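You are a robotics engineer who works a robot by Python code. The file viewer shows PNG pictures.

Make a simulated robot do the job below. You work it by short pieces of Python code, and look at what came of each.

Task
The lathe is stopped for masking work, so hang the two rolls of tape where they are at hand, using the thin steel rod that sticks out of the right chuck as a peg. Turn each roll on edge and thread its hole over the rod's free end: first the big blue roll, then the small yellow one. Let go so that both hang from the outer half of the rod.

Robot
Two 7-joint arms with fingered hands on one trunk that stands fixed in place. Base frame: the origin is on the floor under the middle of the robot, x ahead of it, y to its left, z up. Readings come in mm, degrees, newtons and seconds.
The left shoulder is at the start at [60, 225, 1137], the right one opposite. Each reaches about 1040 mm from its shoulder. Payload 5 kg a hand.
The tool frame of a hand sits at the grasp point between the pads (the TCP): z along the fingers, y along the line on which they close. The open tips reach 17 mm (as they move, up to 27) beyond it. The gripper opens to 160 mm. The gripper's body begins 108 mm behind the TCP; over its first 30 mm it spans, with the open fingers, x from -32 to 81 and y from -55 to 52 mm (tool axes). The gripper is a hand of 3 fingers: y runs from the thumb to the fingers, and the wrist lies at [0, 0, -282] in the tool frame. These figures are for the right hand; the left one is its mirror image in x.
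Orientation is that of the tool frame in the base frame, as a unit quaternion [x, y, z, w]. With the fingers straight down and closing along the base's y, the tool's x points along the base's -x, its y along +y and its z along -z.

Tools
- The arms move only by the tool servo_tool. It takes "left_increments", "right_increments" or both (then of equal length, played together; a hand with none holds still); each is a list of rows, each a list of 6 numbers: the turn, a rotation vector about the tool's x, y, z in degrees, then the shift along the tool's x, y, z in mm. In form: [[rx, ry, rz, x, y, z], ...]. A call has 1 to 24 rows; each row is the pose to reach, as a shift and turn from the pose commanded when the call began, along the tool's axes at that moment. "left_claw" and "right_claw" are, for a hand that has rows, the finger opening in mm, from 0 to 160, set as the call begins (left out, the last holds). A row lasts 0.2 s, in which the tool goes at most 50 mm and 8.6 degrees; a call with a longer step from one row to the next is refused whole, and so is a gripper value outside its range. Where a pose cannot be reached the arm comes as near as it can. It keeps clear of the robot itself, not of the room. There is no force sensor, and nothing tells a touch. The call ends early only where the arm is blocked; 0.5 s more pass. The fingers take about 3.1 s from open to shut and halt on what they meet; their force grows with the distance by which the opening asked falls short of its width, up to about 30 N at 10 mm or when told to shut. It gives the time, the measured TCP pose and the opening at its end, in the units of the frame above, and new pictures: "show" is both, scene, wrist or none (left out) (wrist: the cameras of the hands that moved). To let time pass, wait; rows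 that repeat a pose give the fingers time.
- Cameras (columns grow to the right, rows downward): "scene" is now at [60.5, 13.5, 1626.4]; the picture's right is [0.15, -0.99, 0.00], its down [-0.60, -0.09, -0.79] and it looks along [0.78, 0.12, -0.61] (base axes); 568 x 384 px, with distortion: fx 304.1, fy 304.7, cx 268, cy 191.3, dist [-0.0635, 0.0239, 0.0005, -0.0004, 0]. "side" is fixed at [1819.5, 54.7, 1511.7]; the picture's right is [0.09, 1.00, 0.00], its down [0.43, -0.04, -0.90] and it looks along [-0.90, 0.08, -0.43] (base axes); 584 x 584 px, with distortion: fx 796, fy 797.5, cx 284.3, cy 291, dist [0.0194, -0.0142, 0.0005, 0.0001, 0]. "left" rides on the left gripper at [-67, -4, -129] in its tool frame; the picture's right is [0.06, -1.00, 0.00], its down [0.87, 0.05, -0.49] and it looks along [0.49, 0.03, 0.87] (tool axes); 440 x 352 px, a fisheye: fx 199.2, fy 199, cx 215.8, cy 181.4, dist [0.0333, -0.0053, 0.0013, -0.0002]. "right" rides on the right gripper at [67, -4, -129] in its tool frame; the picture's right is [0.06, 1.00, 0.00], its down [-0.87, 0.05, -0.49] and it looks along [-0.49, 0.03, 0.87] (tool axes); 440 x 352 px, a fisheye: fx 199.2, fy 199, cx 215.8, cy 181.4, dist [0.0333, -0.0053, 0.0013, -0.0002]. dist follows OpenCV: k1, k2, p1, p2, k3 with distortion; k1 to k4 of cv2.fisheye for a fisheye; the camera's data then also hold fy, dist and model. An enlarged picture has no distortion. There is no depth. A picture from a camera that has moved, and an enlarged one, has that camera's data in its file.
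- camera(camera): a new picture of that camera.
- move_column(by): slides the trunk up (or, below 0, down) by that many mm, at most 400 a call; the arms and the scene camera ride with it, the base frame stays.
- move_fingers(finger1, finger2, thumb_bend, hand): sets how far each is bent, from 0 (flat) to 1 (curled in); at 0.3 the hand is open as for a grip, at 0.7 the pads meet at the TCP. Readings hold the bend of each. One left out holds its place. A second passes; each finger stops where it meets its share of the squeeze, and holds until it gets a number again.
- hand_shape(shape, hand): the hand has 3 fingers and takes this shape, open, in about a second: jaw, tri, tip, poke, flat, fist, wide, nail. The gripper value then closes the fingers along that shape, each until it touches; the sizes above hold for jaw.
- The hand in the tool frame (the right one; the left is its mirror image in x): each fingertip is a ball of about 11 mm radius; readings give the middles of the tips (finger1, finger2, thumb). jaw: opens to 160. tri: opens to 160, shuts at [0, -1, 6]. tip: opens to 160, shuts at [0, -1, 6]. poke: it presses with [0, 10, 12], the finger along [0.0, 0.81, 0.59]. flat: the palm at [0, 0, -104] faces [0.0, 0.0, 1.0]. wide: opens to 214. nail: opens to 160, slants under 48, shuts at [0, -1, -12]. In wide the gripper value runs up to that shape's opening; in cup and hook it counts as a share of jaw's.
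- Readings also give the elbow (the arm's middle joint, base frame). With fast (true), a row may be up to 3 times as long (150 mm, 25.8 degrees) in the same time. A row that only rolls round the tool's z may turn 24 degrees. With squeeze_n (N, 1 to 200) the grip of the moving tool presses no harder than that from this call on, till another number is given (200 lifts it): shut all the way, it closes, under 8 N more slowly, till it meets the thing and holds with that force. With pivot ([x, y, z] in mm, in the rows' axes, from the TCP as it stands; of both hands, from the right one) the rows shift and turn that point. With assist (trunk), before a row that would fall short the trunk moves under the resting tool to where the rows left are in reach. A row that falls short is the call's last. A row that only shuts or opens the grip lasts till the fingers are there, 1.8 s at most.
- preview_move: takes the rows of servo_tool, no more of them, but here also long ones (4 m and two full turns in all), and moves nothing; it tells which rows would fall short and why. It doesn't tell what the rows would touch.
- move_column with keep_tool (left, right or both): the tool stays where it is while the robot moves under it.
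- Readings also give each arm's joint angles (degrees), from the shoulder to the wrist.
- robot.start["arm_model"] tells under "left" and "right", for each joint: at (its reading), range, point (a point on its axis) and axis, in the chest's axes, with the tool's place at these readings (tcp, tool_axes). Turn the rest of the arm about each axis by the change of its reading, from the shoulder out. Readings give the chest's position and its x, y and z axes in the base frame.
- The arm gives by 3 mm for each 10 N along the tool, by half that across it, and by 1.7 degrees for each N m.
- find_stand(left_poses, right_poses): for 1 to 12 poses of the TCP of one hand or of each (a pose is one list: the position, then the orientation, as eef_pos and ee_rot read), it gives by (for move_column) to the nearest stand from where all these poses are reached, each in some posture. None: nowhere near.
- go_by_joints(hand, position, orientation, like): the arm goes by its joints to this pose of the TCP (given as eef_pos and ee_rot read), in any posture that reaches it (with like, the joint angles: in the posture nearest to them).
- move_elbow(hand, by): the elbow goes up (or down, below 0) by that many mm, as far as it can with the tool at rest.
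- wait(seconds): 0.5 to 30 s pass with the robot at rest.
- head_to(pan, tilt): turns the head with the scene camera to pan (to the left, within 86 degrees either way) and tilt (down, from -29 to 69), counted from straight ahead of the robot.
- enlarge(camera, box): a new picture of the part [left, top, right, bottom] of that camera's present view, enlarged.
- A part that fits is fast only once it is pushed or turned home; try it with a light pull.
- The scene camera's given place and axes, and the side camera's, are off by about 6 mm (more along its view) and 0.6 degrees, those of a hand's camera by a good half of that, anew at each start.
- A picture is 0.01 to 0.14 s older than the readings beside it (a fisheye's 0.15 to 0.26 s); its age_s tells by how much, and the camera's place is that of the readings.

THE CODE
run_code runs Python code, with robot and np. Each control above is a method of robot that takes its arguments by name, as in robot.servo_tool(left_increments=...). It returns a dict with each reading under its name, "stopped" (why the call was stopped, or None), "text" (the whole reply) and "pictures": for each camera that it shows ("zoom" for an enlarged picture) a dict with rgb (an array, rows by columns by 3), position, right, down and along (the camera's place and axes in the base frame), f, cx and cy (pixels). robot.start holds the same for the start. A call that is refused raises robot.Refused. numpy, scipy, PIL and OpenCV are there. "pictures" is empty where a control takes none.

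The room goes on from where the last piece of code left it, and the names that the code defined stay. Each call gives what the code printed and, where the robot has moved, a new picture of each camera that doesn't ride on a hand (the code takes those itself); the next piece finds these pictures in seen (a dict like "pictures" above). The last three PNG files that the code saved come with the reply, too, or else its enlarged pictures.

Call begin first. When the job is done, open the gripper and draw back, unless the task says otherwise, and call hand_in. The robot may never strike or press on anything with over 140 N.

Request:
begin()

```text
The code runs in /workdir/runs/start0.
t: 0.0
left_eef_pos: [493.2, 298.5, 1157.5]
left_ee_rot: [0.0, 1.0, 0.001, 0.0]
left_gripper_width: 159.9
left_shape: jaw
left_bend: [0.3, 0.3, 0.3]
left_fingertips: [[-15.2, 90.7, 6.5], [15.0, 90.6, 5.9], [0.0, -91.8, 5.1]]
left_joint angles: [-7.0, 7.1, -2.7, 103.1, -45.7, 86.2, 76.0]
left_elbow: [147.7, 350.7, 1508.7]
right_eef_pos: [659.1, -144.2, 1157.8]
right_ee_rot: [0.001, 1.0, 0.0, 0.0]
right_gripper_width: 160.2
right_shape: jaw
right_bend: [0.3, 0.3, 0.3]
right_fingertips: [[14.3, 90.7, 6.7], [-15.1, 90.6, 7.3], [-0.1, -91.6, 4.8]]
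right_joint angles: [-7.4, 37.7, 16.8, 66.0, -61.5, 103.9, -96.8]
right_elbow: [330.9, -280.7, 1429.9]
trunk travel left (down, up): [-525.0, 65.0]
chest position: [-0.0, -1.1, 1136.0]
chest axes: [[1.0, -0.0002, -0.0001], [0.0002, 1.0, 0.0], [0.0001, 0.0, 1.0]]
head pan, tilt: [8.4, 37.5]
at 0 s; pictures: scene, side
```

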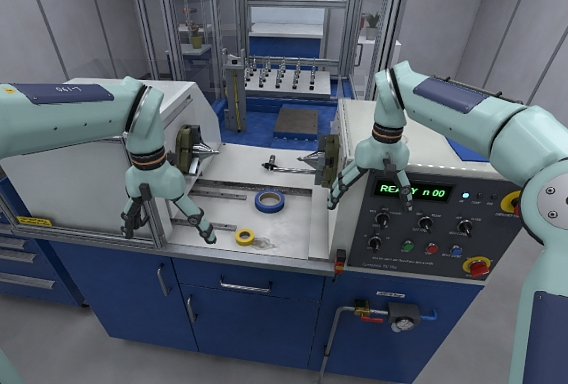

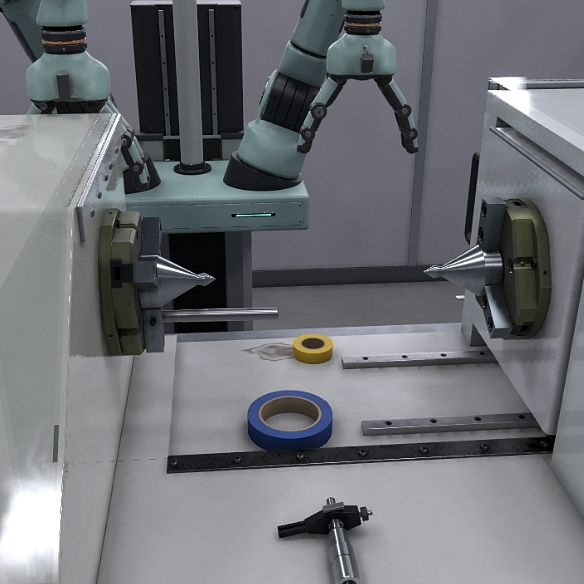

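```python
import pickle, json
from PIL import Image
print(robot.start.keys())
print(robot.start['arm_model'])
for k,v in robot.start['pictures'].items():
    print(k,{a:b for a,b in v.items() if a!='rgb'})
z1=robot.enlarge(camera='scene',box=[200,120,360,270])
z2=robot.enlarge(camera='side',box=[100,200,380,480])
print(z1['text']);print(z2['text'])
print({a:b for a,b in z1['pictures']['zoom'].items() if a!='rgb'})
```

```text
dict_keys(['stopped', 'text', 't', 'left_eef_pos', 'left_ee_rot', 'left_gripper_width', 'left_shape', 'left_bend', 'left_fingertips', 'left_joint angles', 'left_elbow', 'right_eef_pos', 'right_ee_rot', 'right_gripper_width', 'right_shape', 'right_bend', 'right_fingertips', 'right_joint angles', 'right_elbow', 'trunk travel left (down, up)', 'chest position', 'chest axes', 'head pan, tilt', 'pictures', 'arm_model'])
{'left': {'at': [-7.03, 7.11, -2.68, 103.09, -45.72, 86.15, 76.03], 'range': [[-129.0, 129.0], [-84.0, 118.0], [-147.0, 147.0], [2.0, 147.0], [-164.0, 164.0], [-164.0, 164.0], [-172.0, 172.0]], 'point': [[59.9, 166.2, -160.3], [59.9, 224.8, 0.1], [74.7, 264.0, 113.1], [147.7, 351.3, 373.1], [266.9, 341.9, 373.9], [491.8, 297.8, 301.7], [491.8, 297.8, 231.7]], 'axis': [[-0.0001, 0.3429, 0.9394], [0.1224, 0.9323, -0.3403], [-0.1228, -0.326, -0.9374], [0.0762, 0.9386, -0.3364], [-0.936, 0.1837, 0.3004], [-0.209, 0.8404, 0.5001], [-0.0001, 0.0, 1.0]], 'slides': [False, False, False, False, False, False, False], 'tcp': [491.9, 297.8, 20.0], 'tool_axes': [[-1.0, 0.0001, -0.0001], [0.0001, 1.0, 0.0], [0.0001, 0.0, -1.0]]}, 'right': {'at': [-7.36, 37.71, 16.84, 66.05, -61.47, 103.93, -96.82], 'range': [[-129.0, 129.0], [-84.0, 118.0], [-147.0, 147.0], [2.0, 147.0], [-164.0, 164.0], [-164.0, 164.0], [-172.0, 172.0]], 'point': [[59.9, -166.3, -160.4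], [59.9, -224.9, 0.1], [133.0, -248.7, 92.9], [331.3, -282.4, 293.1], [443.2, -249.3, 319.3], [659.1, -145.3, 302.6], [659.1, -145.2, 232.6]], 'axis': [[0.0001, 0.3429, -0.9394], [-0.1282, 0.9316, 0.3401], [0.6066, -0.1977, 0.7701], [-0.35, 0.8033, 0.4819], [0.8986, 0.4332, -0.0694], [0.1035, 0.8599, -0.5], [0.0002, 0.0002, -1.0]], 'slides': [False, False, False, False, False, False, False], 'tcp': [659.2, -145.2, 20.9], 'tool_axes': [[-1.0, 0.0007, -0.0002], [0.0007, 1.0, 0.0002], [0.0002, 0.0002, -1.0]]}}
scene {'position': array([  60.5,   13.5, 1626.4]), 'right': array([ 0.1464, -0.9892,  0.    ]), 'down': array([-0.6024, -0.0892, -0.7932]), 'along': array([ 0.7846,  0.1161, -0.609 ]), 'f': 304.1, 'cx': 268.0, 'cy': 191.3, 'fy': 304.7, 'dist': array([-0.0635,  0.0239,  0.0005, -0.0004,  0.    ]), 'model': 'radial', 'age_s': 0.073}
right {'position': array([ 591.2, -148.2, 1287.3]), 'right': array([-6.000e-02,  9.982e-01, -3.000e-04]), 'down': array([0.8692, 0.0524, 0.4917]), 'along': array([ 0.4909,  0.0293, -0.8707]), 'f': 199.2, 'cx': 215.8, 'cy': 181.4, 'fy': 199.0, 'dist': array([ 0.0333, -0.0053,  0.0013, -0.0002]), 'model': 'fisheye', 'age_s': 0.187}
left {'position': array([ 558.7,  293.3, 1287. ]), 'right': array([-6.160e-02, -9.981e-01,  6.000e-04]), 'down': array([-0.8688,  0.0538,  0.4922]), 'along': array([-0.4914,  0.0298, -0.8705]), 'f': 199.2, 'cx': 215.8, 'cy': 181.4, 'fy': 199.0, 'dist': array([ 0.0333, -0.0053,  0.0013, -0.0002]), 'model': 'fisheye', 'age_s': 0.212}
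side {'position': array([1819.5,   54.7, 1511.7]), 'right': array([0.0939, 0.9956, 0.    ]), 'down': array([ 0.4258, -0.0402, -0.9039]), 'along': array([-0.8999,  0.0849, -0.4276]), 'f': 796.0, 'cx': 284.3, 'cy': 291.0, 'fy': 797.5, 'dist': array([ 0.0194, -0.0142,  0.0005,  0.0001,  0.    ]), 'model': 'radial', 'age_s': 0.069}
2.53 times; it has an f, cx and cy of its own
2.09 times; it has an f, cx and cy of its own
{'position': array([  60.5,   13.5, 1626.4]), 'right': array([ 0.1464, -0.9892,  0.    ]), 'down': array([-0.6024, -0.0892, -0.7932]), 'along': array([ 0.7846,  0.1161, -0.609 ]), 'f': 770.5, 'cx': 252.9, 'cy': 181.9, 'age_s': 0.073}
at 0 s; pictures: 002_zoom.png, 003_zoom.png
```

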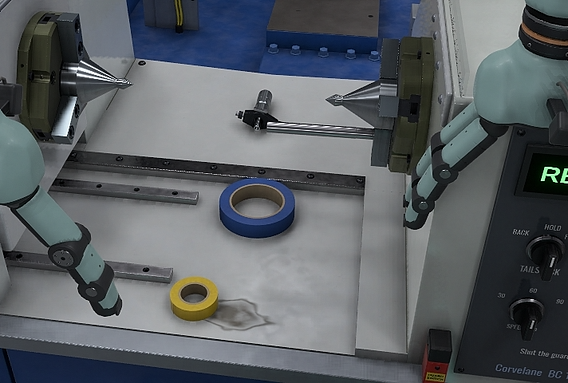

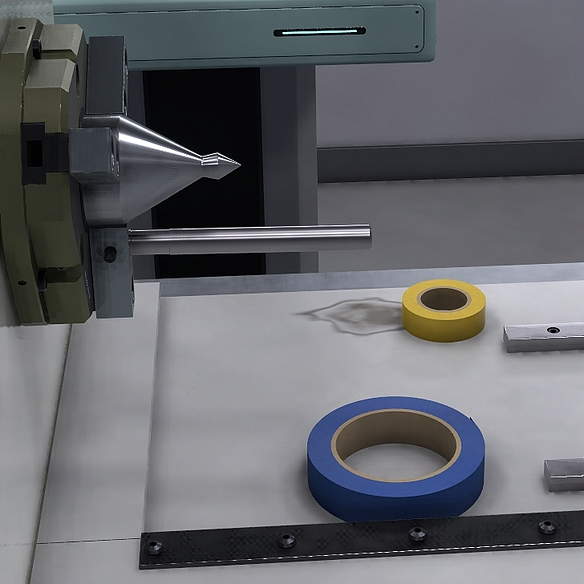

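```python
import cv2
from scipy.spatial.transform import Rotation as Rot
from scipy.optimize import least_squares
def ray(p,u,v):
    f=p['f'];fy=p.get('fy',f)
    K=np.array([[f,0,p['cx']],[0,fy,p['cy']],[0,0,1.]])
    pt=np.array([[[u,v]]],float)
    if p.get('model')=='fisheye':
        x,y=cv2.fisheye.undistortPoints(pt,K,np.array(p['dist'],float))[0,0]
    elif p.get('model')=='radial':
        x,y=cv2.undistortPoints(pt,K,np.array(p['dist'],float))[0,0]
    else:
        x,y=(u-p['cx'])/f,(v-p['cy'])/fy
    d=x*np.array(p['right'])+y*np.array(p['down'])+np.array(p['along'])
    return np.array(p['position'],float),d/np.linalg.norm(d)
def proj(p,P):
    P=np.atleast_2d(np.array(P,float))-np.array(p['position'])
    c=np.stack([P@p['right'],P@p['down'],P@p['along']],1)
    f=p['f'];fy=p.get('fy',f)
    K=np.array([[f,0,p['cx']],[0,fy,p['cy']],[0,0,1.]])
    if p.get('model')=='fisheye':
        r=np.hypot(c[:,0],c[:,1]);th=np.arctan2(r,c[:,2]);k=p['dist']
        td=th*(1+k[0]*th**2+k[1]*th**4+k[2]*th**6+k[3]*th**8)
        s=td/np.maximum(r,1e-9)
        return np.stack([f*c[:,0]*s+p['cx'],fy*c[:,1]*s+p['cy']],1)
    elif p.get('model')=='radial':
        return cv2.projectPoints(c,np.zeros(3),np.zeros(3),K,np.array(p['dist'],float))[0][:,0]
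    return np.stack([f*c[:,0]/c[:,2]+p['cx'],fy*c[:,1]/c[:,2]+p['cy']],1)
def tri(*rays):
    A=np.zeros((3,3));b=np.zeros(3)
    for o,d in rays:
        M=np.eye(3)-np.outer(d,d);A+=M;b+=M@o
    P=np.linalg.solve(A,b)
    return P,[float(np.linalg.norm(np.cross(P-o,d))) for o,d in rays]
def onz(r,z):
    o,d=r;return o+d*(z-o[2])/d[2]
def onax(r,i,z):
    o,d=r;return o+d*(z-o[i])/d[i]
def zoom(cam,box):
    return robot.enlarge(camera=cam,box=box)['pictures']['zoom']
def save(p,name,scale=1):
    im=Image.fromarray(np.asarray(p['rgb'] if isinstance(p,dict) else p).astype(np.uint8))
    if scale!=1: im=im.resize((int(im.width*scale),int(im.height*scale)),Image.LANCZOS)
    im.save(name)
np.set_printoptions(precision=1,suppress=True)
sA=zoom('scene',[250,125,345,189]); sB=zoom('scene',[205,185,300,249])
dA=zoom('side',[140,230,290,380]); dB=zoom('side',[230,325,360,455])
save(sA,'a.png',1.5);save(sB,'b.png',1.5)
both=np.hstack([dA['rgb'],dB['rgb']]);save(both,'c.png')
print(sA['rgb'].shape,dA['rgb'].shape)
```

```text
(383, 568, 3) (584, 584, 3)
at 0 s; pictures: a.png, b.png, c.png
```

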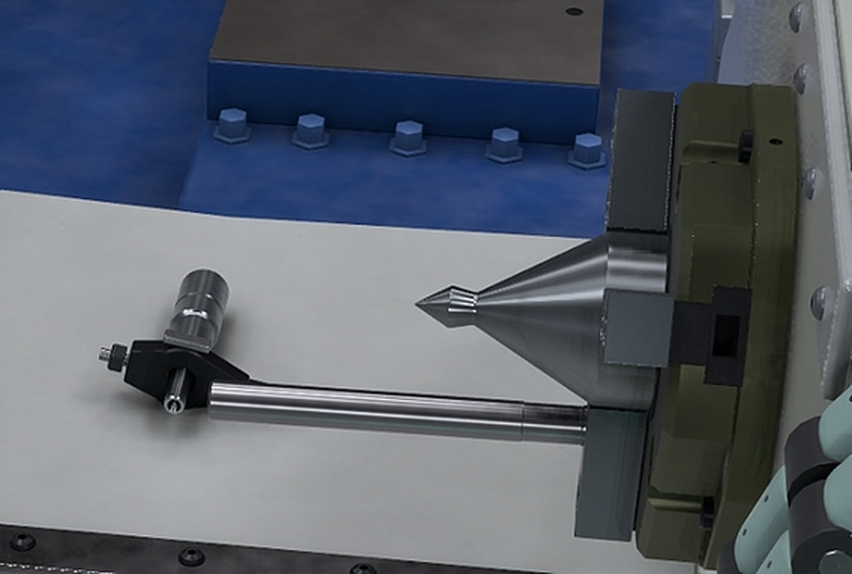

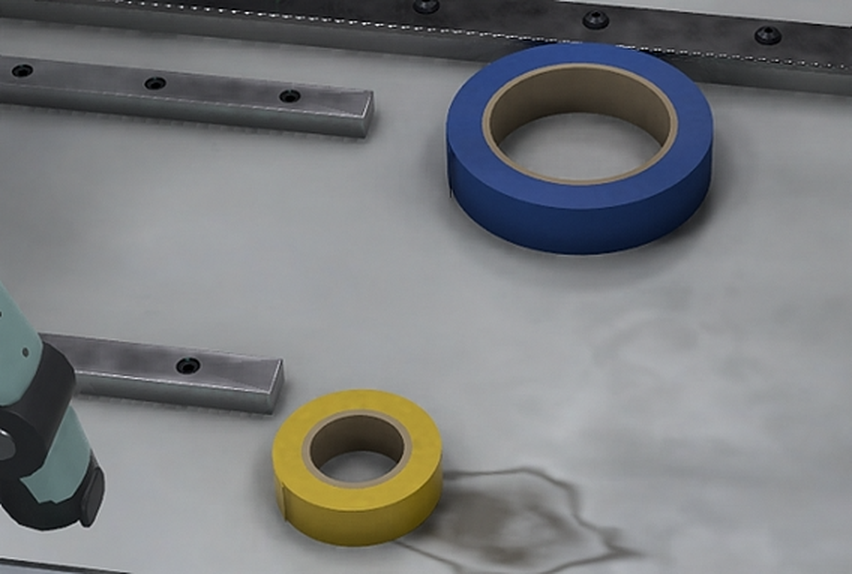

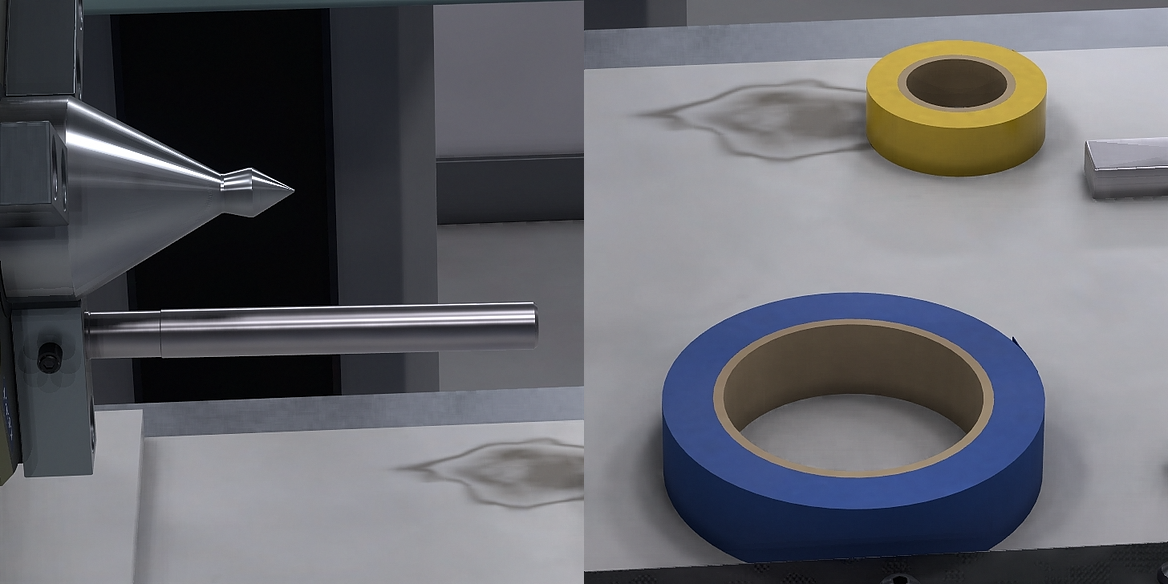

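```python
def T(a,b,pa,pb): 
    return tri(ray(pa,a[0]/1.5,a[1]/1.5),ray(pb,*b))
print('tip',T((210,401),(537,325),sA,dA))
print('step',T((523,421),(161,334),sA,dA))
print('root',T((586,424),(88,335),sA,dA))
print('cone',T((416,303),(295,190),sA,dA))
print('blue',T((580,124),(854-584,398),sB,dB))
print('yel',T((357,449),(956.5-584,82),sB,dB))
for n,(c,e1,e2) in {'blue':((580,124),(447,124),(713,124)),'bluein':((580,124),(491,124),(670,124))}.items():
    z=T((580,124),(854-584,398),sB,dB)[0][2]
    print(n,np.linalg.norm(onz(ray(sB,e1[0]/1.5,e1[1]/1.5),z)-onz(ray(sB,e2[0]/1.5,e2[1]/1.5),z)))
z=T((357,449),(956.5-584,82),sB,dB)[0][2]
for e1,e2 in [((273,449),(442,449)),((310,449),(404,449))]:
    print(np.linalg.norm(onz(ray(sB,e1[0]/1.5,e1[1]/1.5),z)-onz(ray(sB,e2[0]/1.5,e2[1]/1.5),z)))
l=robot.camera(camera='left')['pictures']['left'];r=robot.camera(camera='right')['pictures']['right']
save(l,'a.png',2);save(r,'b.png',2)
```

```text
tip (array([ 922.6,  126.7, 1053.6]), [4.630068116875656, 4.630068116875694])
step (array([ 920.9,    6.3, 1056.2]), [3.403500632989376, 3.4035006329893625])
root (array([ 920.7,  -17.1, 1057.1]), [3.505867822098128, 3.5058678220981534])
cone (array([ 920.4,   50.3, 1104.8]), [4.311476866131933, 4.311476866131941])
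blue (array([937.5, 141.3, 911.7]), [4.38848581299004, 4.388485812990051])
yel (array([743.4, 196.3, 907.7]), [4.791202132969826, 4.791202132969903])
blue 111.35633286810213
bluein 74.93527662928675
61.806963867154764
34.37783789060676
at 0 s; pictures: a.png, b.png
```

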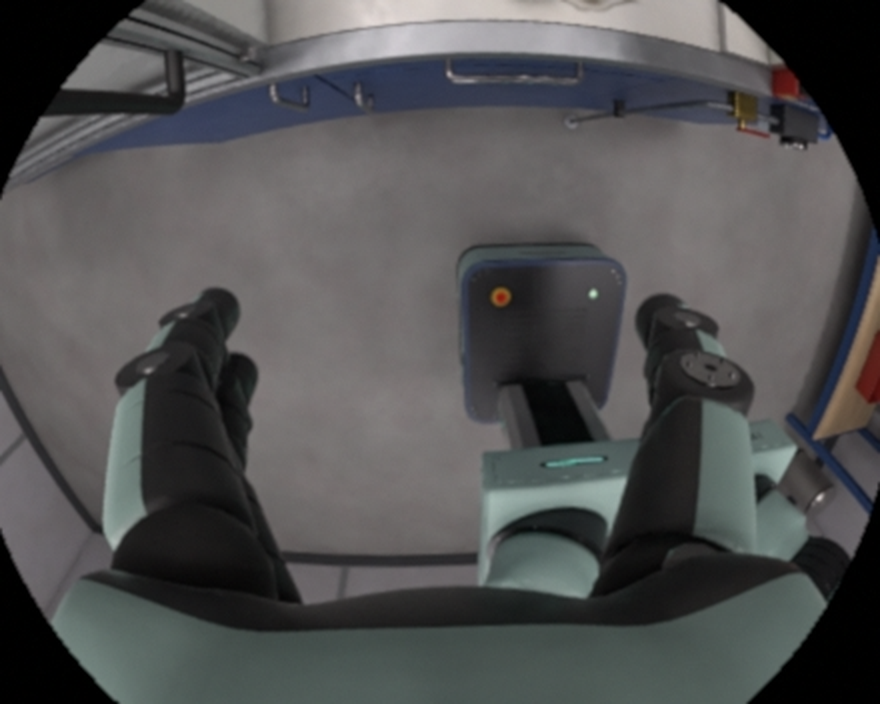

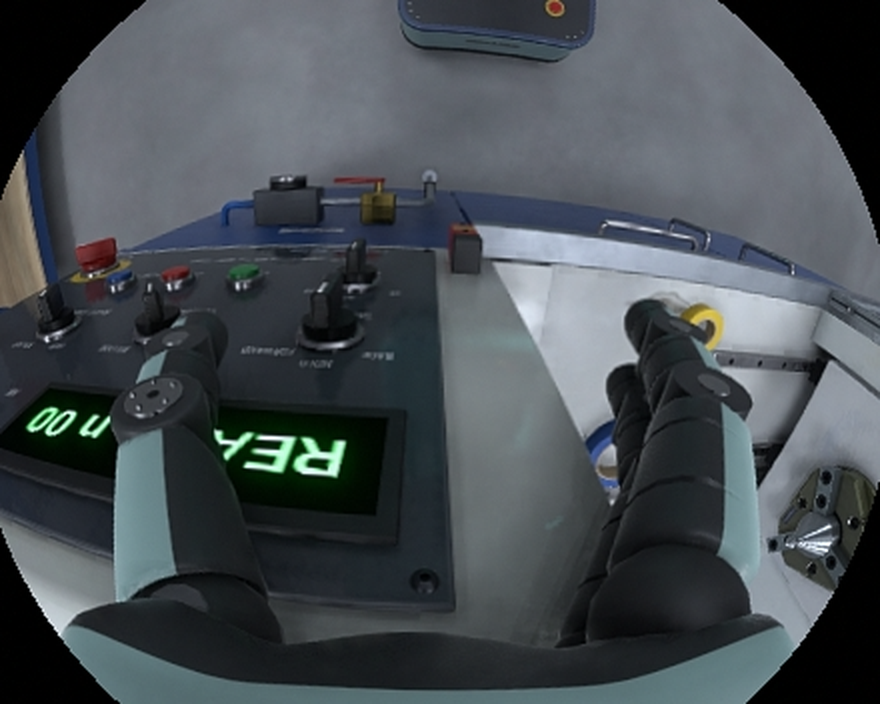

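```python
sC=zoom('scene',[60,60,285,260]); dC=zoom('side',[334,50,584,480])
save(sC,'a.png',2);save(dC,'b.png',2)
print(sC['rgb'].shape,dC['rgb'].shape)
```

```text
(383, 568, 3) (584, 584, 3)
at 0 s; pictures: a.png, b.png
```

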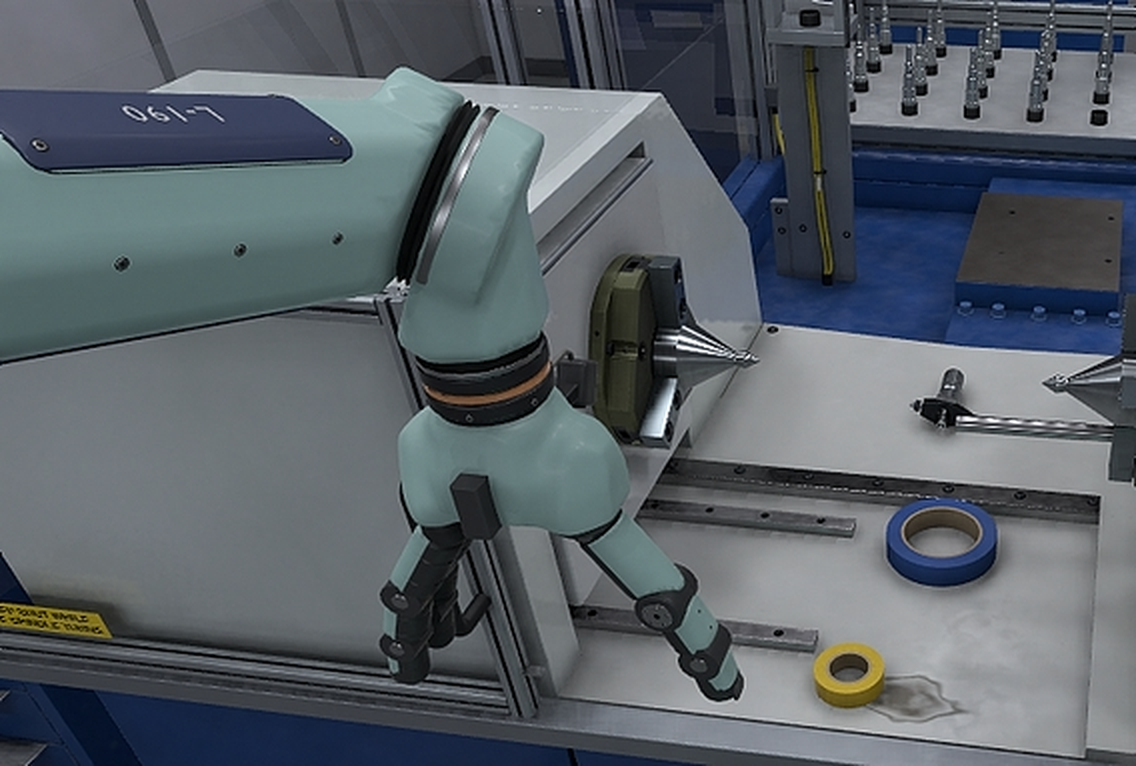

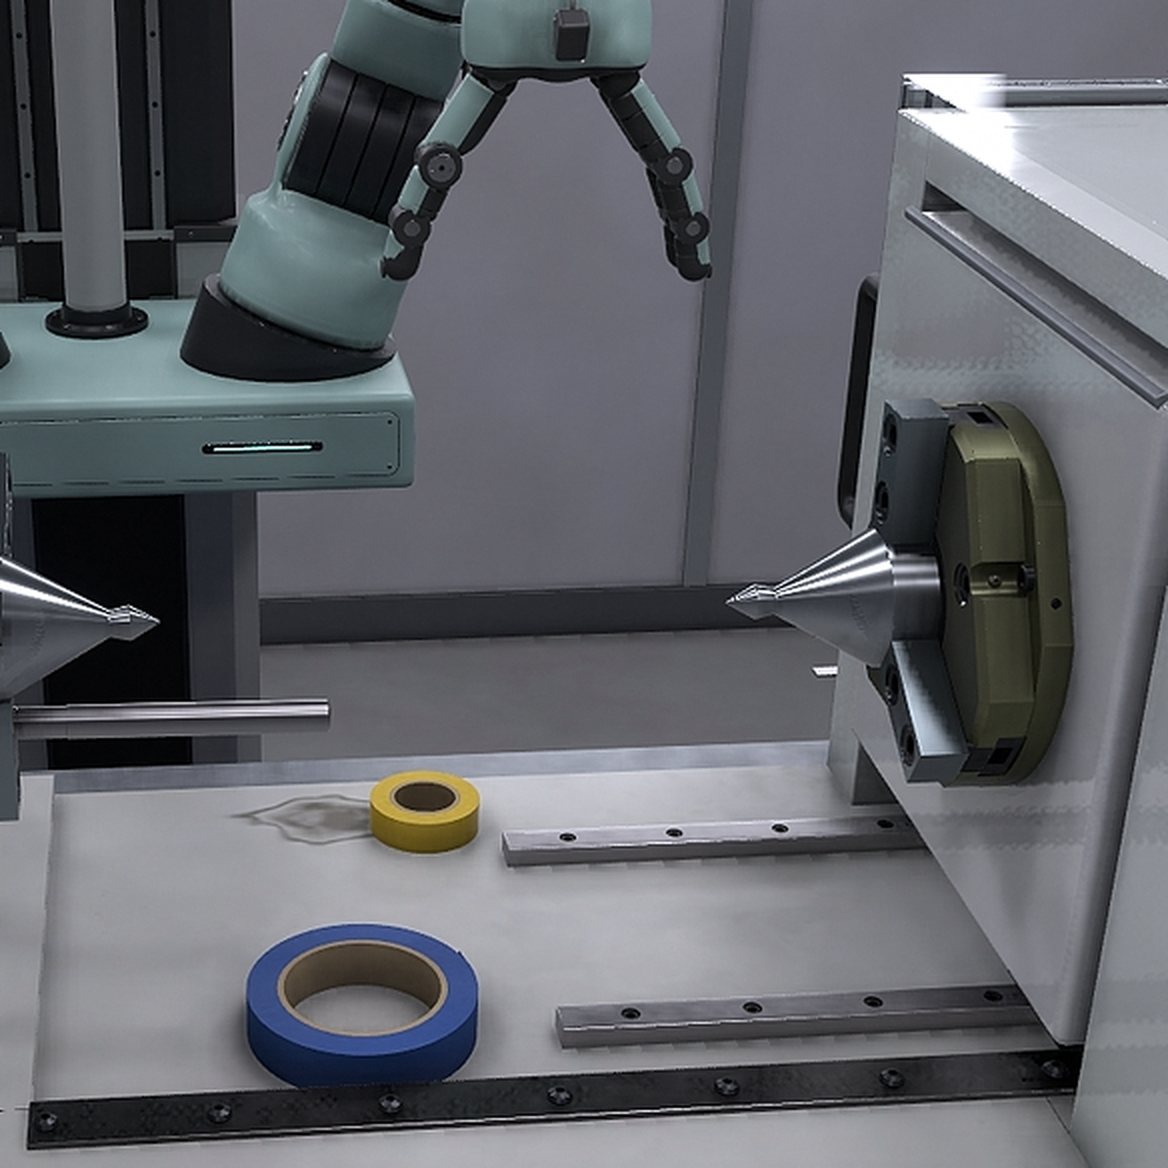

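```python
def T2(a,b): return tri(ray(sC,a[0]/2,a[1]/2),ray(dC,b[0]/2,b[1]/2))
print('left cone tip',T2((759,359),(727,601)))
print('guard top corner',T2((385,290),(905,75)))
print('rail1 end top',T2((817,632),(505,850)),T2((812,641),(502,833)))
print('rail2 end top',T2((857,520),(562,1030)),T2((854,528),(556,1008)))
print('bar bolt',T2((1088,502),(46,1122)), T2((1020,494),(220,1112)),T2((948,486),(392,1104)))
print('housing top edge back', T2((652,160),(1165,403)))
for y in (440,460,480):
    print(y,'housing top front',onax(ray(dC,900/2,112/2),1,y),'bottom front',onax(ray(dC,828/2,765/2),1,y), 'guard top',onax(ray(dC,905/2,75/2),1,y))
print('bottom front on z', onz(ray(dC,828/2,765/2),886), onz(ray(sC,555/2,695/2),886),onz(ray(sC,578/2,660/2),886))
print('bar front edge',onz(ray(sC,900/2,505/2),886),onz(ray(sC,1098/2,522/2),886))
print('right step', onz(ray(sC,1086/2,755/2),886),onz(ray(sC,1100/2,495/2),886))
print('front edge',onz(ray(sC,800/2,745/2),886))
S0=robot.start['pictures']['scene'];D0=robot.start['pictures']['side']
print('headstock top front corner',tri(ray(S0,338,98),ray(D0,68,205)))
print('chuck left base',T2((655,355),(940,598)))
```

```text
left cone tip (array([ 928.2,  309.7, 1104.8]), [5.483480617114004, 5.483480617113934])
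guard top corner (array([ 665.5,  463.9, 1292.8]), [2.1511988693493875, 2.1511988693497774])
rail1 end top (array([792.1, 236. , 898.6]), [3.96863356598081, 3.96863356598083]) (array([777.5, 236.8, 901. ]), [3.7207193191996697, 3.7207193191997616])
rail2 end top (array([962.8, 234.8, 897.6]), [5.499731831329643, 5.499731831329576]) (array([947. , 234.7, 899.5]), [5.525760099796762, 5.525760099796703])
bar bolt (array([1018.1,   -6.3,  904.2]), [0.7095952661077249, 0.7095952661077278]) (array([1020.2,   68.8,  905.5]), [3.88094894500787, 3.880948945007871]) (array([1023. ,  146.4,  906.1]), [4.164666866734878, 4.164666866734859])
housing top edge back (array([1059.2,  437.2, 1237.8]), [6.968402797004447, 6.96840279700441])
440 housing top front [ 734.7  440.  1289.1] bottom front [732.1 440.  910.9] guard top [ 736.2  440.  1307.9]
460 housing top front [ 678.4  460.  1277.6] bottom front [675.7 460.  879.8] guard top [ 680.   460.  1297.3]
480 housing top front [ 622.1  480.  1266. ] bottom front [619.3 480.  848.6] guard top [ 623.7  480.  1286.7]
bottom front on z [687. 456. 886.] [692.1 445.9 886. ] [736.  442.8 886. ]
bar front edge [1007.4  192.1  886. ] [1009.   -19.3  886. ]
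right step [693.  -19.9 886. ] [1056.8  -19.9  886. ]
front edge [668.5 218.7 886. ]
headstock top front corner (array([1080.8,  -78.5, 1258.9]), [4.740137060672343, 4.740137060672361])
chuck left base (array([ 929.1,  410. , 1101.3]), [6.429624052645857, 6.4296240526458615])
at 0 s; pictures: none, as the robot has not moved
```

```python
ims=[]
for sh in ['jaw','tri','tip','nail']:
    r=robot.hand_shape(shape=sh,hand='left')
    print(sh,'open',r['left_fingertips'],r['left_bend'])
    for w in (111,62):
        r=robot.servo_tool(left_increments=[[0]*6],left_claw=w)
        print(sh,w,r['left_gripper_width'],r['left_fingertips'],r['left_bend'])
        z=zoom('side',[290,45,430,185]); ims.append(cv2.resize(z['rgb'],(350,350),interpolation=cv2.INTER_AREA))
save(np.vstack([np.hstack(ims[0::2]),np.hstack(ims[1::2])]),'a.png')
save(robot.camera(camera='left')['pictures']['left'],'b.png',2)
```

```text
jaw open [[-15.2, 90.7, 6.5], [15.0, 90.6, 5.9], [0.0, -91.8, 5.1]] [0.3, 0.3, 0.3]
jaw 111 112.1 [[-15.2, 63.9, 7.3], [14.9, 64.1, 6.9], [-0.2, -67.7, 6.0]] [0.43, 0.43, 0.42]
jaw 62 61.2 [[-15.9, 40.7, 5.8], [14.9, 41.8, 6.4], [0.4, -43.1, 5.1]] [0.55, 0.55, 0.55]
tri open [[-15.4, 87.2, 6.5], [15.1, 87.8, 6.5], [0.5, -90.8, 5.5]] [0.31, 0.31, 0.32]
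tri 111 109.5 [[-15.3, 66.5, 7.5], [15.1, 66.0, 8.0], [-0.5, -68.4, 5.4]] [0.42, 0.42, 0.43]
tri 62 61.6 [[-15.0, 41.4, 7.0], [14.9, 40.6, 6.9], [0.4, -43.5, 4.9]] [0.55, 0.55, 0.55]
tip open [[-15.0, 89.4, 7.7], [15.0, 88.8, 7.0], [-0.3, -89.9, 6.5]] [0.31, 0.31, 0.31]
tip 111 106.5 [[-15.0, 65.8, 6.7], [15.3, 65.7, 5.7], [-0.2, -67.3, 5.4]] [0.42, 0.42, 0.44]
tip 62 60.0 [[-15.8, 40.8, 6.7], [14.6, 41.1, 7.1], [-0.2, -42.8, 5.5]] [0.55, 0.55, 0.55]
nail open [[-15.4, 89.5, 5.9], [14.1, 90.4, 6.3], [0.2, -90.5, 4.8]] [0.3, 0.3, 0.32]
nail 111 108.2 [[-15.1, 64.7, 5.1], [14.5, 64.9, 5.5], [0.1, -66.8, 5.1]] [0.43, 0.43, 0.43]
nail 62 62.0 [[-14.6, 40.6, -0.4], [14.7, 40.2, -0.9], [0.1, -41.9, -1.3]] [0.57, 0.57, 0.46]
at 19 s; pictures: scene, side, a.png, b.png
```

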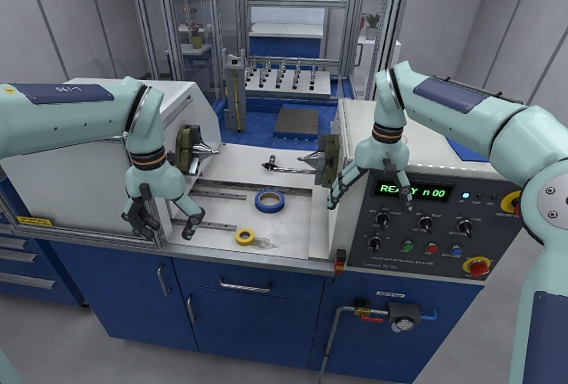

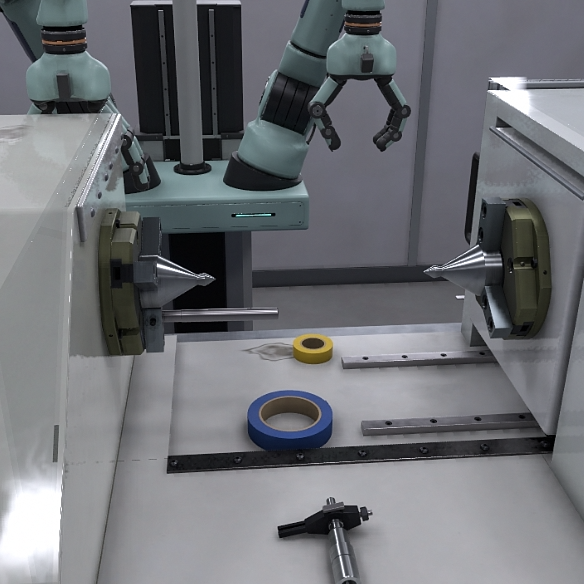

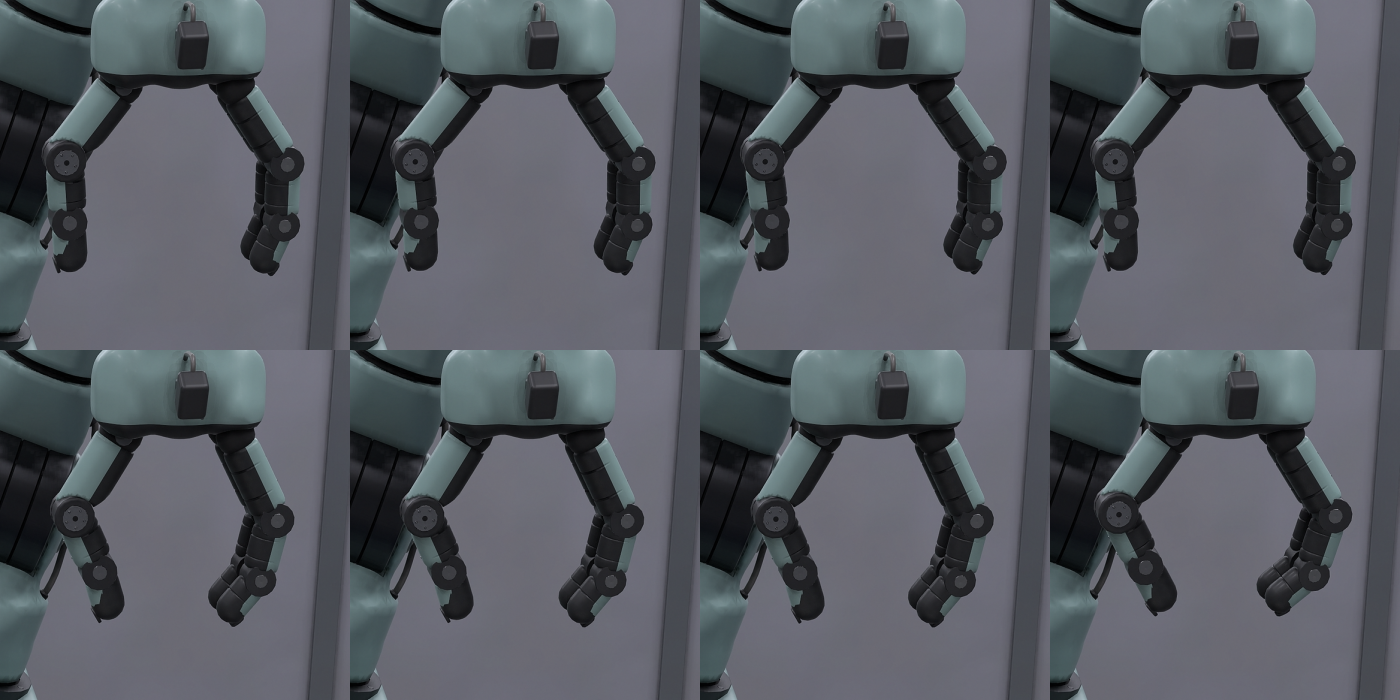

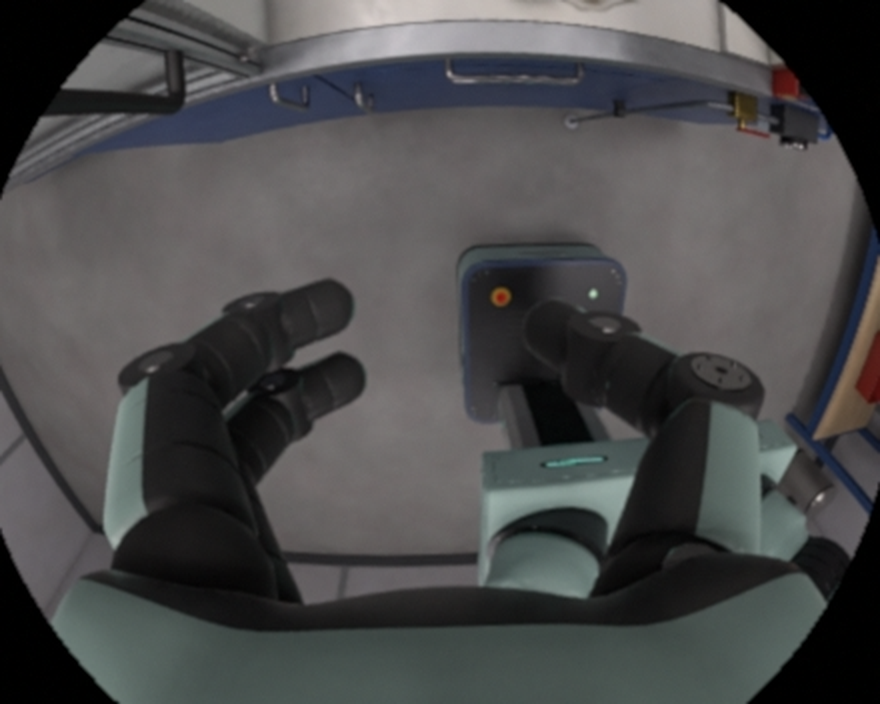

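```python
r=robot.hand_shape(shape='jaw',hand='left')
last=r
CMD={'p':np.array([492.5,297.6,1157.0]),'R':Rot.from_quat([0,1,0,0]).as_matrix()}
def meas(r=None):
    r=r or last
    return np.array(r['left_eef_pos'],float),Rot.from_quat(r['left_ee_rot']).as_matrix()
def rows_to(p,R,step=30,astep=6,p0=None,R0=None,nmin=1):
    p0=CMD['p'] if p0 is None else p0; R0=CMD['R'] if R0 is None else R0
    rv=Rot.from_matrix(R0.T@R).as_rotvec(degrees=True); d=R0.T@(np.array(p,float)-p0)
    n=int(max(nmin,np.ceil(np.linalg.norm(d)/step),np.ceil(np.linalg.norm(rv)/astep)))
    return [list(map(float,np.r_[rv,d]*k/n)) for k in range(1,n+1)]
def go(p,R=None,step=30,astep=6,quiet=False,**kw):
    global last
    R=CMD['R'] if R is None else R
    p=np.array(p,float)
    while True:
        rows=rows_to(p,R,step,astep); more=len(rows)>24; rows=rows[:24]
        last=robot.servo_tool(left_increments=rows,**kw)
        e=np.array(rows[-1])
        CMD['p']=CMD['p']+CMD['R']@e[3:]; CMD['R']=CMD['R']@Rot.from_rotvec(e[:3],degrees=True).as_matrix()
        if last['stopped']:
            print('STOPPED',last['stopped']); print(last['text']); raise RuntimeError('stopped')
        if not more: break
    mp,mR=meas()
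    if not quiet: print('at',mp,'err',mp-CMD['p'],'rot err',Rot.from_matrix(mR@CMD['R'].T).as_rotvec(degrees=True),'elbow',last['left_elbow'],'q',last['left_joint angles'],'chest',last['chest position'][2])
    return last
def Rx(a): return Rot.from_euler('x',a,degrees=True).as_matrix()
def Ry(a): return Rot.from_euler('y',a,degrees=True).as_matrix()
def Rz(a): return Rot.from_euler('z',a,degrees=True).as_matrix()
RD=Rot.from_quat([0,1,0,0]).as_matrix()
def Rpick(a,yaw=0,eps=0): return Rz(yaw)@Ry(-a)@RD@Rz(eps)
print(Rpick(55).round(2).tolist())
def prev(wps):
    rows=[]
    for p,R in wps:
        rows.append(list(map(float,np.r_[Rot.from_matrix(CMD['R'].T@R).as_rotvec(degrees=True),CMD['R'].T@(np.array(p,float)-CMD['p'])])))
    print(robot.preview_move(left_increments=rows)['text'])
for b in (0,25):
    prev([((800,170,1020),Rpick(55)),((937,141,899),Rpick(58,-10,6)),((840,190,1000),Rpick(58,-10,6)),((840,190,1030),Ry(b)@Rx(-90)@Rpick(58,0,6)),((921,80,1030),Ry(b)@Rx(-90)@Rpick(58,0,6))])
```

```text
[[-0.57, 0.0, 0.82], [0.0, 1.0, 0.0], [-0.82, 0.0, -0.57]]
every row is in reach
left fingertips at the last pose, as now bent (base frame): [[939.0, 97.0, 942.0], [923.0, 72.0, 939.0], [920.0, 69.0, 1120.0]]
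every row is in reach
left fingertips at the last pose, as now bent (base frame): [[900.0, 97.0, 942.0], [885.0, 72.0, 946.0], [959.0, 69.0, 1112.0]]
at 20 s; pictures: scene, side
```

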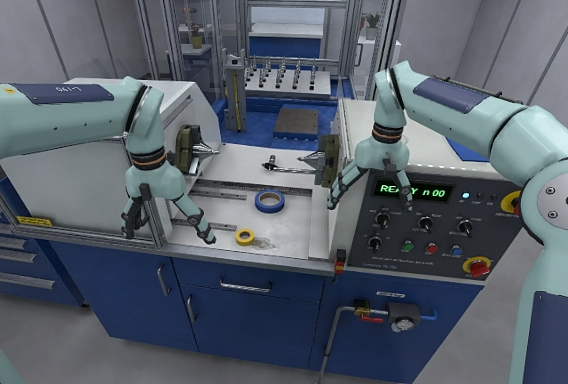

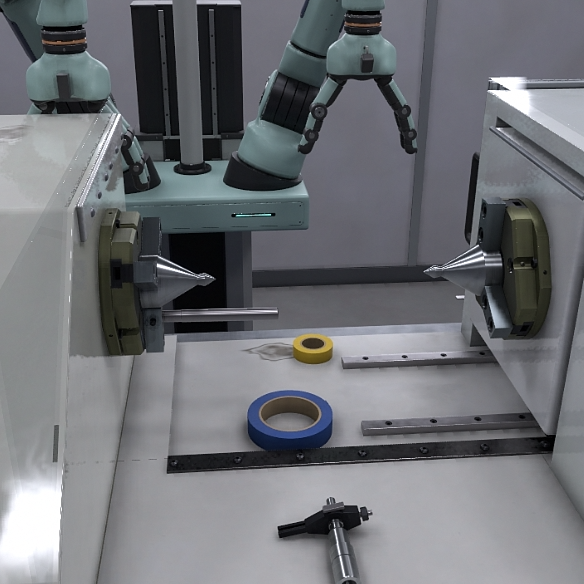

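```python
go((600,200,1120),Rpick(30))
go((760,180,1020),Rpick(58))
V=[]
def look(name='a.png',scale=2):
    global last
    r=robot.camera(camera='left'); p=r['pictures']['left']
    V.append({'pic':p,'r':last}); save(p,name,scale); return p
p=look()
print(last['text'])
```

```text
at [ 598.5  201.1 1119.7] err [-1.5  1.1 -0.3] rot err [0.1 0.6 0.1] elbow [165.4, 334.4, 1509.6] q [-15.0, 10.1, -0.8, 117.2, -56.0, 40.9, 122.3] chest 1136.0
at [ 760.4  180.  1019.6] err [ 0.4  0.  -0.4] rot err [ 0.1  0.  -0.1] elbow [343.8, 455.5, 1308.8] q [34.9, 50.4, 55.7, 116.8, -156.4, 65.4, 172.3] chest 1136.4
t: 24.4
left_eef_pos: [760.4, 180.0, 1019.6]
left_ee_rot: [0.001, 0.875, 0.0, 0.485]
left_gripper_width: 159.9
left_shape: jaw
left_bend: [0.3, 0.3, 0.29]
left_fingertips: [[-15.4, 90.9, 6.5], [15.2, 90.0, 6.4], [-0.2, -92.5, 5.0]]
left_joint angles: [34.9, 50.4, 55.7, 116.8, -156.4, 65.4, 172.3]
left_elbow: [343.8, 455.5, 1308.8]
right_eef_pos: [659.3, -144.1, 1157.6]
right_ee_rot: [0.0, 1.0, 0.0, 0.0]
right_gripper_width: 160.2
right_shape: jaw
right_bend: [0.3, 0.3, 0.3]
right_fingertips: [[14.3, 90.7, 6.7], [-15.1, 90.6, 7.3], [-0.1, -91.6, 4.8]]
right_joint angles: [-7.3, 37.7, 16.8, 66.1, -61.4, 103.8, -96.7]
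right_elbow: [330.9, -280.7, 1429.9]
left joints allow a turn about the tool's z of: [360.0, -20.0]
trunk travel left (down, up): [-525.0, 65.0]
chest position: [0.1, -1.1, 1136.4]
chest axes: [[1.0, 0.0001, -0.0002], [-0.0001, 1.0, -0.0001], [0.0002, 0.0001, 1.0]]
head pan, tilt: [8.4, 37.5]
at 24 s; pictures: scene, side, a.png
```

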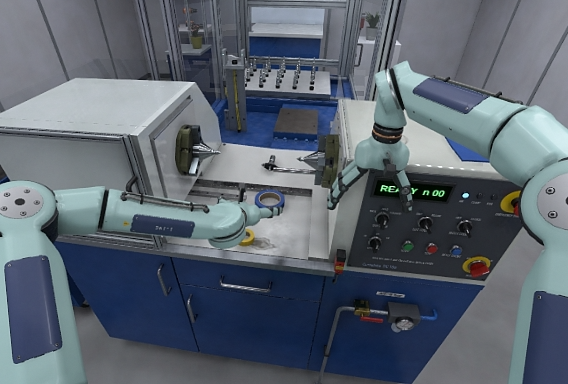

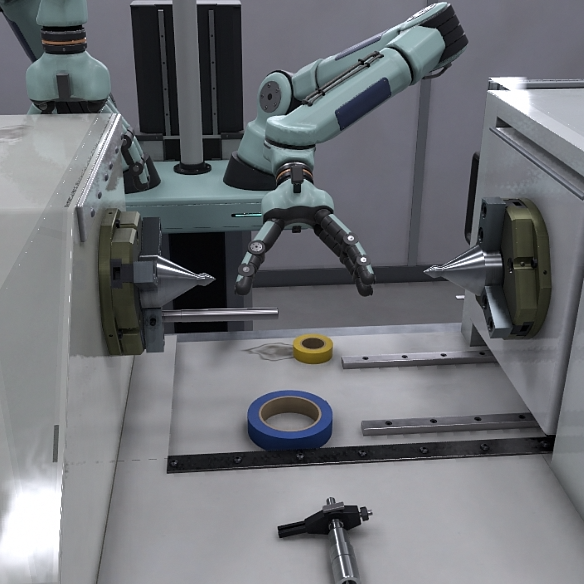

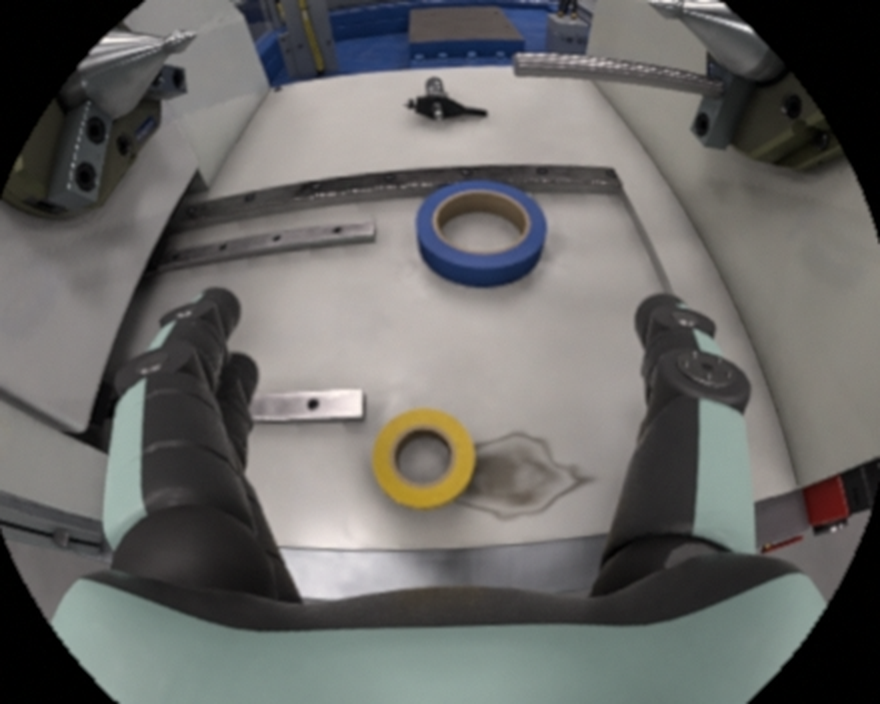

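```python
AM=robot.start['arm_model']['left']
Q0=np.array(AM['at']);PT=np.array(AM['point']);AX=np.array(AM['axis']);AX/=np.linalg.norm(AX,axis=1)[:,None]
RNG=np.array(AM['range'])
def fk(q,chest=(0,-1.1,1136)):
    R=np.eye(3);t=np.zeros(3);pts=[]
    for i in range(7):
        pts.append(R@PT[i]+t+chest)
        Ri=Rot.from_rotvec(AX[i]*np.radians(q[i]-Q0[i])).as_matrix()
        t=R@(PT[i]-Ri@PT[i])+t;R=R@Ri
    return R@np.array(AM['tcp'])+t+chest,R@np.array(AM['tool_axes']).T,np.array(pts)
print(fk(last['left_joint angles'])[0],fk(last['left_joint angles'])[2][3])
def ik(p,R,q0,ey=None,chest=(0,-1.1,1136),lim=False):
    def f(q):
        a,b,pts=fk(q,chest)
        e=[a-p,3*Rot.from_matrix(b@R.T).as_rotvec(degrees=True),1e-3*(q-q0)]
        if ey is not None: e.append([0.3*(pts[3][1]-ey)])
        return np.concatenate(e)
    s=least_squares(f,np.array(q0,float)); return s.x,np.linalg.norm(s.fun[:6]),fk(s.x,chest)[2]
wrap=lambda q:(np.array(q)+180)%360-180
poses={'view':((760,180,1020),Rpick(58)),'pickB':((937,141,899),Rpick(58,-10,6)),'pickY':((743,196,899),Rpick(58,-10,10)),
 'mid':((840,190,1030),Rx(-45)@Rpick(58,0,6)),'thr0':((921,150,1040),Rx(-90)@Rpick(58,0,6)),'thr0b':((921,80,1030),Rx(-90)@Rpick(58,0,6)),'thr25':((921,80,1030),Ry(25)@Rx(-90)@Rpick(58,0,6))}
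qq=np.array(last['left_joint angles'])
for n,(p_,R_) in poses.items():
    for ey in (250,350,450):
        out=[]
        for q0 in ([0,30,20,100,-120,60,140],[0,30,20,100,120,-60,-140]):
            q,e,pts=ik(np.array(p_,float),R_,np.array(q0,float),ey)
            out.append(f"{wrap(q).round(0)} e={e:.1f}")
        print(n,ey,out,'elbow',pts[3].round(0),'wrist',pts[5].round(0))
```

```text
[ 759.6  178.7 1020. ] [ 343.6  454.7 1306.3]
view 250 ['[ -21.   36.  -18.  117. -168.   35. -122.] e=0.0', '[ -21.   36.  -18.  117. -168.   35. -122.] e=0.0'] elbow [ 313.  250. 1449.] wrist [ 521.  180. 1169.]
view 350 ['[   8.   36.   18.  117. -156.   45. -154.] e=0.0', '[   8.   36.   18.  117. -156.   45. -154.] e=0.0'] elbow [ 325.  350. 1412.] wrist [ 521.  180. 1169.]
view 450 ['[  34.   49.   54.  117. -156.   64.  174.] e=0.0', '[ 34.  49.  54. 117.  59. -64.  29.] e=0.0'] elbow [ 342.  450. 1315.] wrist [ 521.  180. 1169.]
pickB 250 ['[  -4.   64.   -6.   74.  179.   17. -121.] e=0.0', '[  -4.   64.   -6.   74.  179.   17. -121.] e=0.0'] elbow [ 437.  250. 1276.] wrist [ 702.  182. 1048.]
pickB 350 ['[  17.   69.   32.   74. -149.   28.  172.] e=0.0', '[ 17.  69.  32.  74.  45. -28.   6.] e=0.0'] elbow [ 435.  350. 1213.] wrist [ 702.  183. 1048.]
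pickB 450 ['[  33.   86.   69.   76. -154.   46.  130.] e=5.6', '[ 33.  86.  69.  76.  50. -46. -26.] e=5.6'] elbow [ 417.  405. 1085.] wrist [ 697.  190. 1045.]
pickY 250 ['[ -13.   49.  -23.  118.  154.   50. -113.] e=0.0', '[ -13.   49.  -23.  118.  154.   50. -113.] e=0.0'] elbow [ 380.  250. 1380.] wrist [ 508.  238. 1048.]
pickY 350 ['[   8.   46.    3.  118.  166.   47. -138.] e=0.0', '[   8.   46.    3.  118.  166.   47. -138.] e=0.0'] elbow [ 373.  350. 1357.] wrist [ 508.  238. 1048.]
pickY 450 ['[  32.   52.   33.  118.  179.   50. -171.] e=0.0', '[ 32.  52.  33. 118.  25. -50.  35.] e=0.0'] elbow [ 357.  450. 1290.] wrist [ 508.  238. 1048.]
mid 250 ['[-16.  46. -33. 100. -36. -49. 178.] e=0.0', '[-16.  46. -33. 100. 118.  49. -28.] e=0.0'] elbow [ 366.  250. 1398.] wrist [ 601.  296. 1135.]
mid 350 ['[  6.  41.  -1. 100. -36. -33. 152.] e=0.0', '[  6.  41.  -1. 100. 127.  33. -45.] e=0.0'] elbow [ 352.  350. 1384.] wrist [ 601.  296. 1135.]
mid 450 ['[ 32.  47.  36. 100. 161.  20. -91.] e=0.0', '[ 32.  47.  36. 100. 161.  20. -91.] e=0.0'] elbow [ 339.  450. 1320.] wrist [ 601.  296. 1135.]
thr0 250 ['[  -7.   63.  -28.   79.  -23.  -74. -135.] e=0.0', '[  -7.   63.  -28.   79.  -23.  -74. -135.] e=0.0'] elbow [ 433.  250. 1288.] wrist [ 682.  299. 1040.]
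thr0 350 ['[  12.   59.    4.   79.  -42.  -56. -156.] e=0.0', '[  12.   59.    4.   79.  -42.  -56. -156.] e=0.0'] elbow [ 418.  350. 1273.] wrist [ 682.  299. 1040.]
thr0 450 ['[ 35.  69.  46.  79. -63. -29. 177.] e=0.0', '[ 35.  69.  46.  79. -63. -29. 177.] e=0.0'] elbow [ 391.  450. 1178.] wrist [ 682.  299. 1040.]
thr0b 250 ['[  -6.   63.  -16.   79.  -24.  -66. -149.] e=0.0', '[  -6.   63.  -16.   79.  -24.  -66. -149.] e=0.0'] elbow [ 434.  250. 1284.] wrist [ 682.  229. 1030.]
thr0b 350 ['[  14.   63.   17.   79.  -39.  -48. -173.] e=0.0', '[  14.   63.   17.   79.  -39.  -48. -173.] e=0.0'] elbow [ 427.  350. 1246.] wrist [ 682.  229. 1030.]
thr0b 450 ['[ 38.  85.  68.  80. -37. -15. 122.] e=1.0', '[ 38.  85.  68.  80. -37. -15. 122.] e=1.0'] elbow [ 397.  438. 1079.] wrist [ 681.  230. 1030.]
thr25 250 ['[  -9.   56.  -16.   76.  -60.  -37. -118.] e=0.0', '[  -9.   56.  -16.   76.  -60.  -37. -118.] e=0.0'] elbow [ 412.  250. 1332.] wrist [ 704.  229. 1131.]
thr25 350 ['[  13.   57.   22.   76.  -77.  -14. -138.] e=0.0', '[  13.   57.   22.   76.  -77.  -14. -138.] e=0.0'] elbow [ 411.  350. 1291.] wrist [ 704.  229. 1131.]
thr25 450 ['[  35.   79.   73.   76. -111.   24. -162.] e=2.1', '[  35.   79.   73.   76. -111.   24. -162.] e=2.1'] elbow [ 407.  429. 1133.] wrist [ 702.  231. 1129.]
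at 24 s; pictures: none, as the robot has not moved
```

```python
go((620,170,1080),Rpick(50),left_claw=60)
qa=np.array(last['left_joint angles'])
pt_,Rt_=np.array([640,170,1080.]),Rpick(58)
qb,e,pts=ik(pt_,Rt_,np.array([30,45,50,120,50,-60,30.]),430)
print(qa,qb,e,pts[3])
for s in np.linspace(0,1,11):
    a,b,pts=fk(qa+(qb-qa)*s); print(round(s,1),a,pts[5])
```

```text
at [ 619.4  168.8 1080.4] err [-0.6 -1.2  0.4] rot err [-0.   0.1 -0.3] elbow [267.9, 482.6, 1367.1] q [46.0, 39.0, 77.2, 134.1, -136.4, 74.4, 164.8] chest 1135.5
[  46.    39.    77.2  134.1 -136.4   74.4  164.8] [ 34.7  29.3  57.  136.   65.7 -63.8  41.9] 1.1845113309432886e-05 [ 255.1  430.  1422.8]
0.0 [ 618.5  168.2 1079.4] [ 402.8  169.2 1260.5]
0.1 [ 564.9  121.  1030.6] [ 402.9  167.7 1256.3]
0.2 [ 510.6   68.3 1011.3] [ 402.9  166.6 1252.3]
0.3 [ 470.6   15.2 1020.3] [ 402.8  165.9 1248.5]
0.4 [ 456.4  -30.5 1049.8] [ 402.7  165.5 1245. ]
0.5 [ 472.   -59.6 1087.2] [ 402.6  165.4 1241.7]
0.6 [ 512.5  -64.2 1118.9] [ 402.3  165.7 1238.6]
0.7 [ 565.3  -39.9 1135. ] [ 402.1  166.3 1235.9]
0.8 [ 613.7   12.3 1131.2] [ 401.8  167.3 1233.4]
0.9 [ 642.1   86.  1110.2] [ 401.4  168.5 1231.2]
1.0 [ 640.  170. 1080.] [ 401.1  170.  1229.2]
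at 26 s; pictures: scene, side
```

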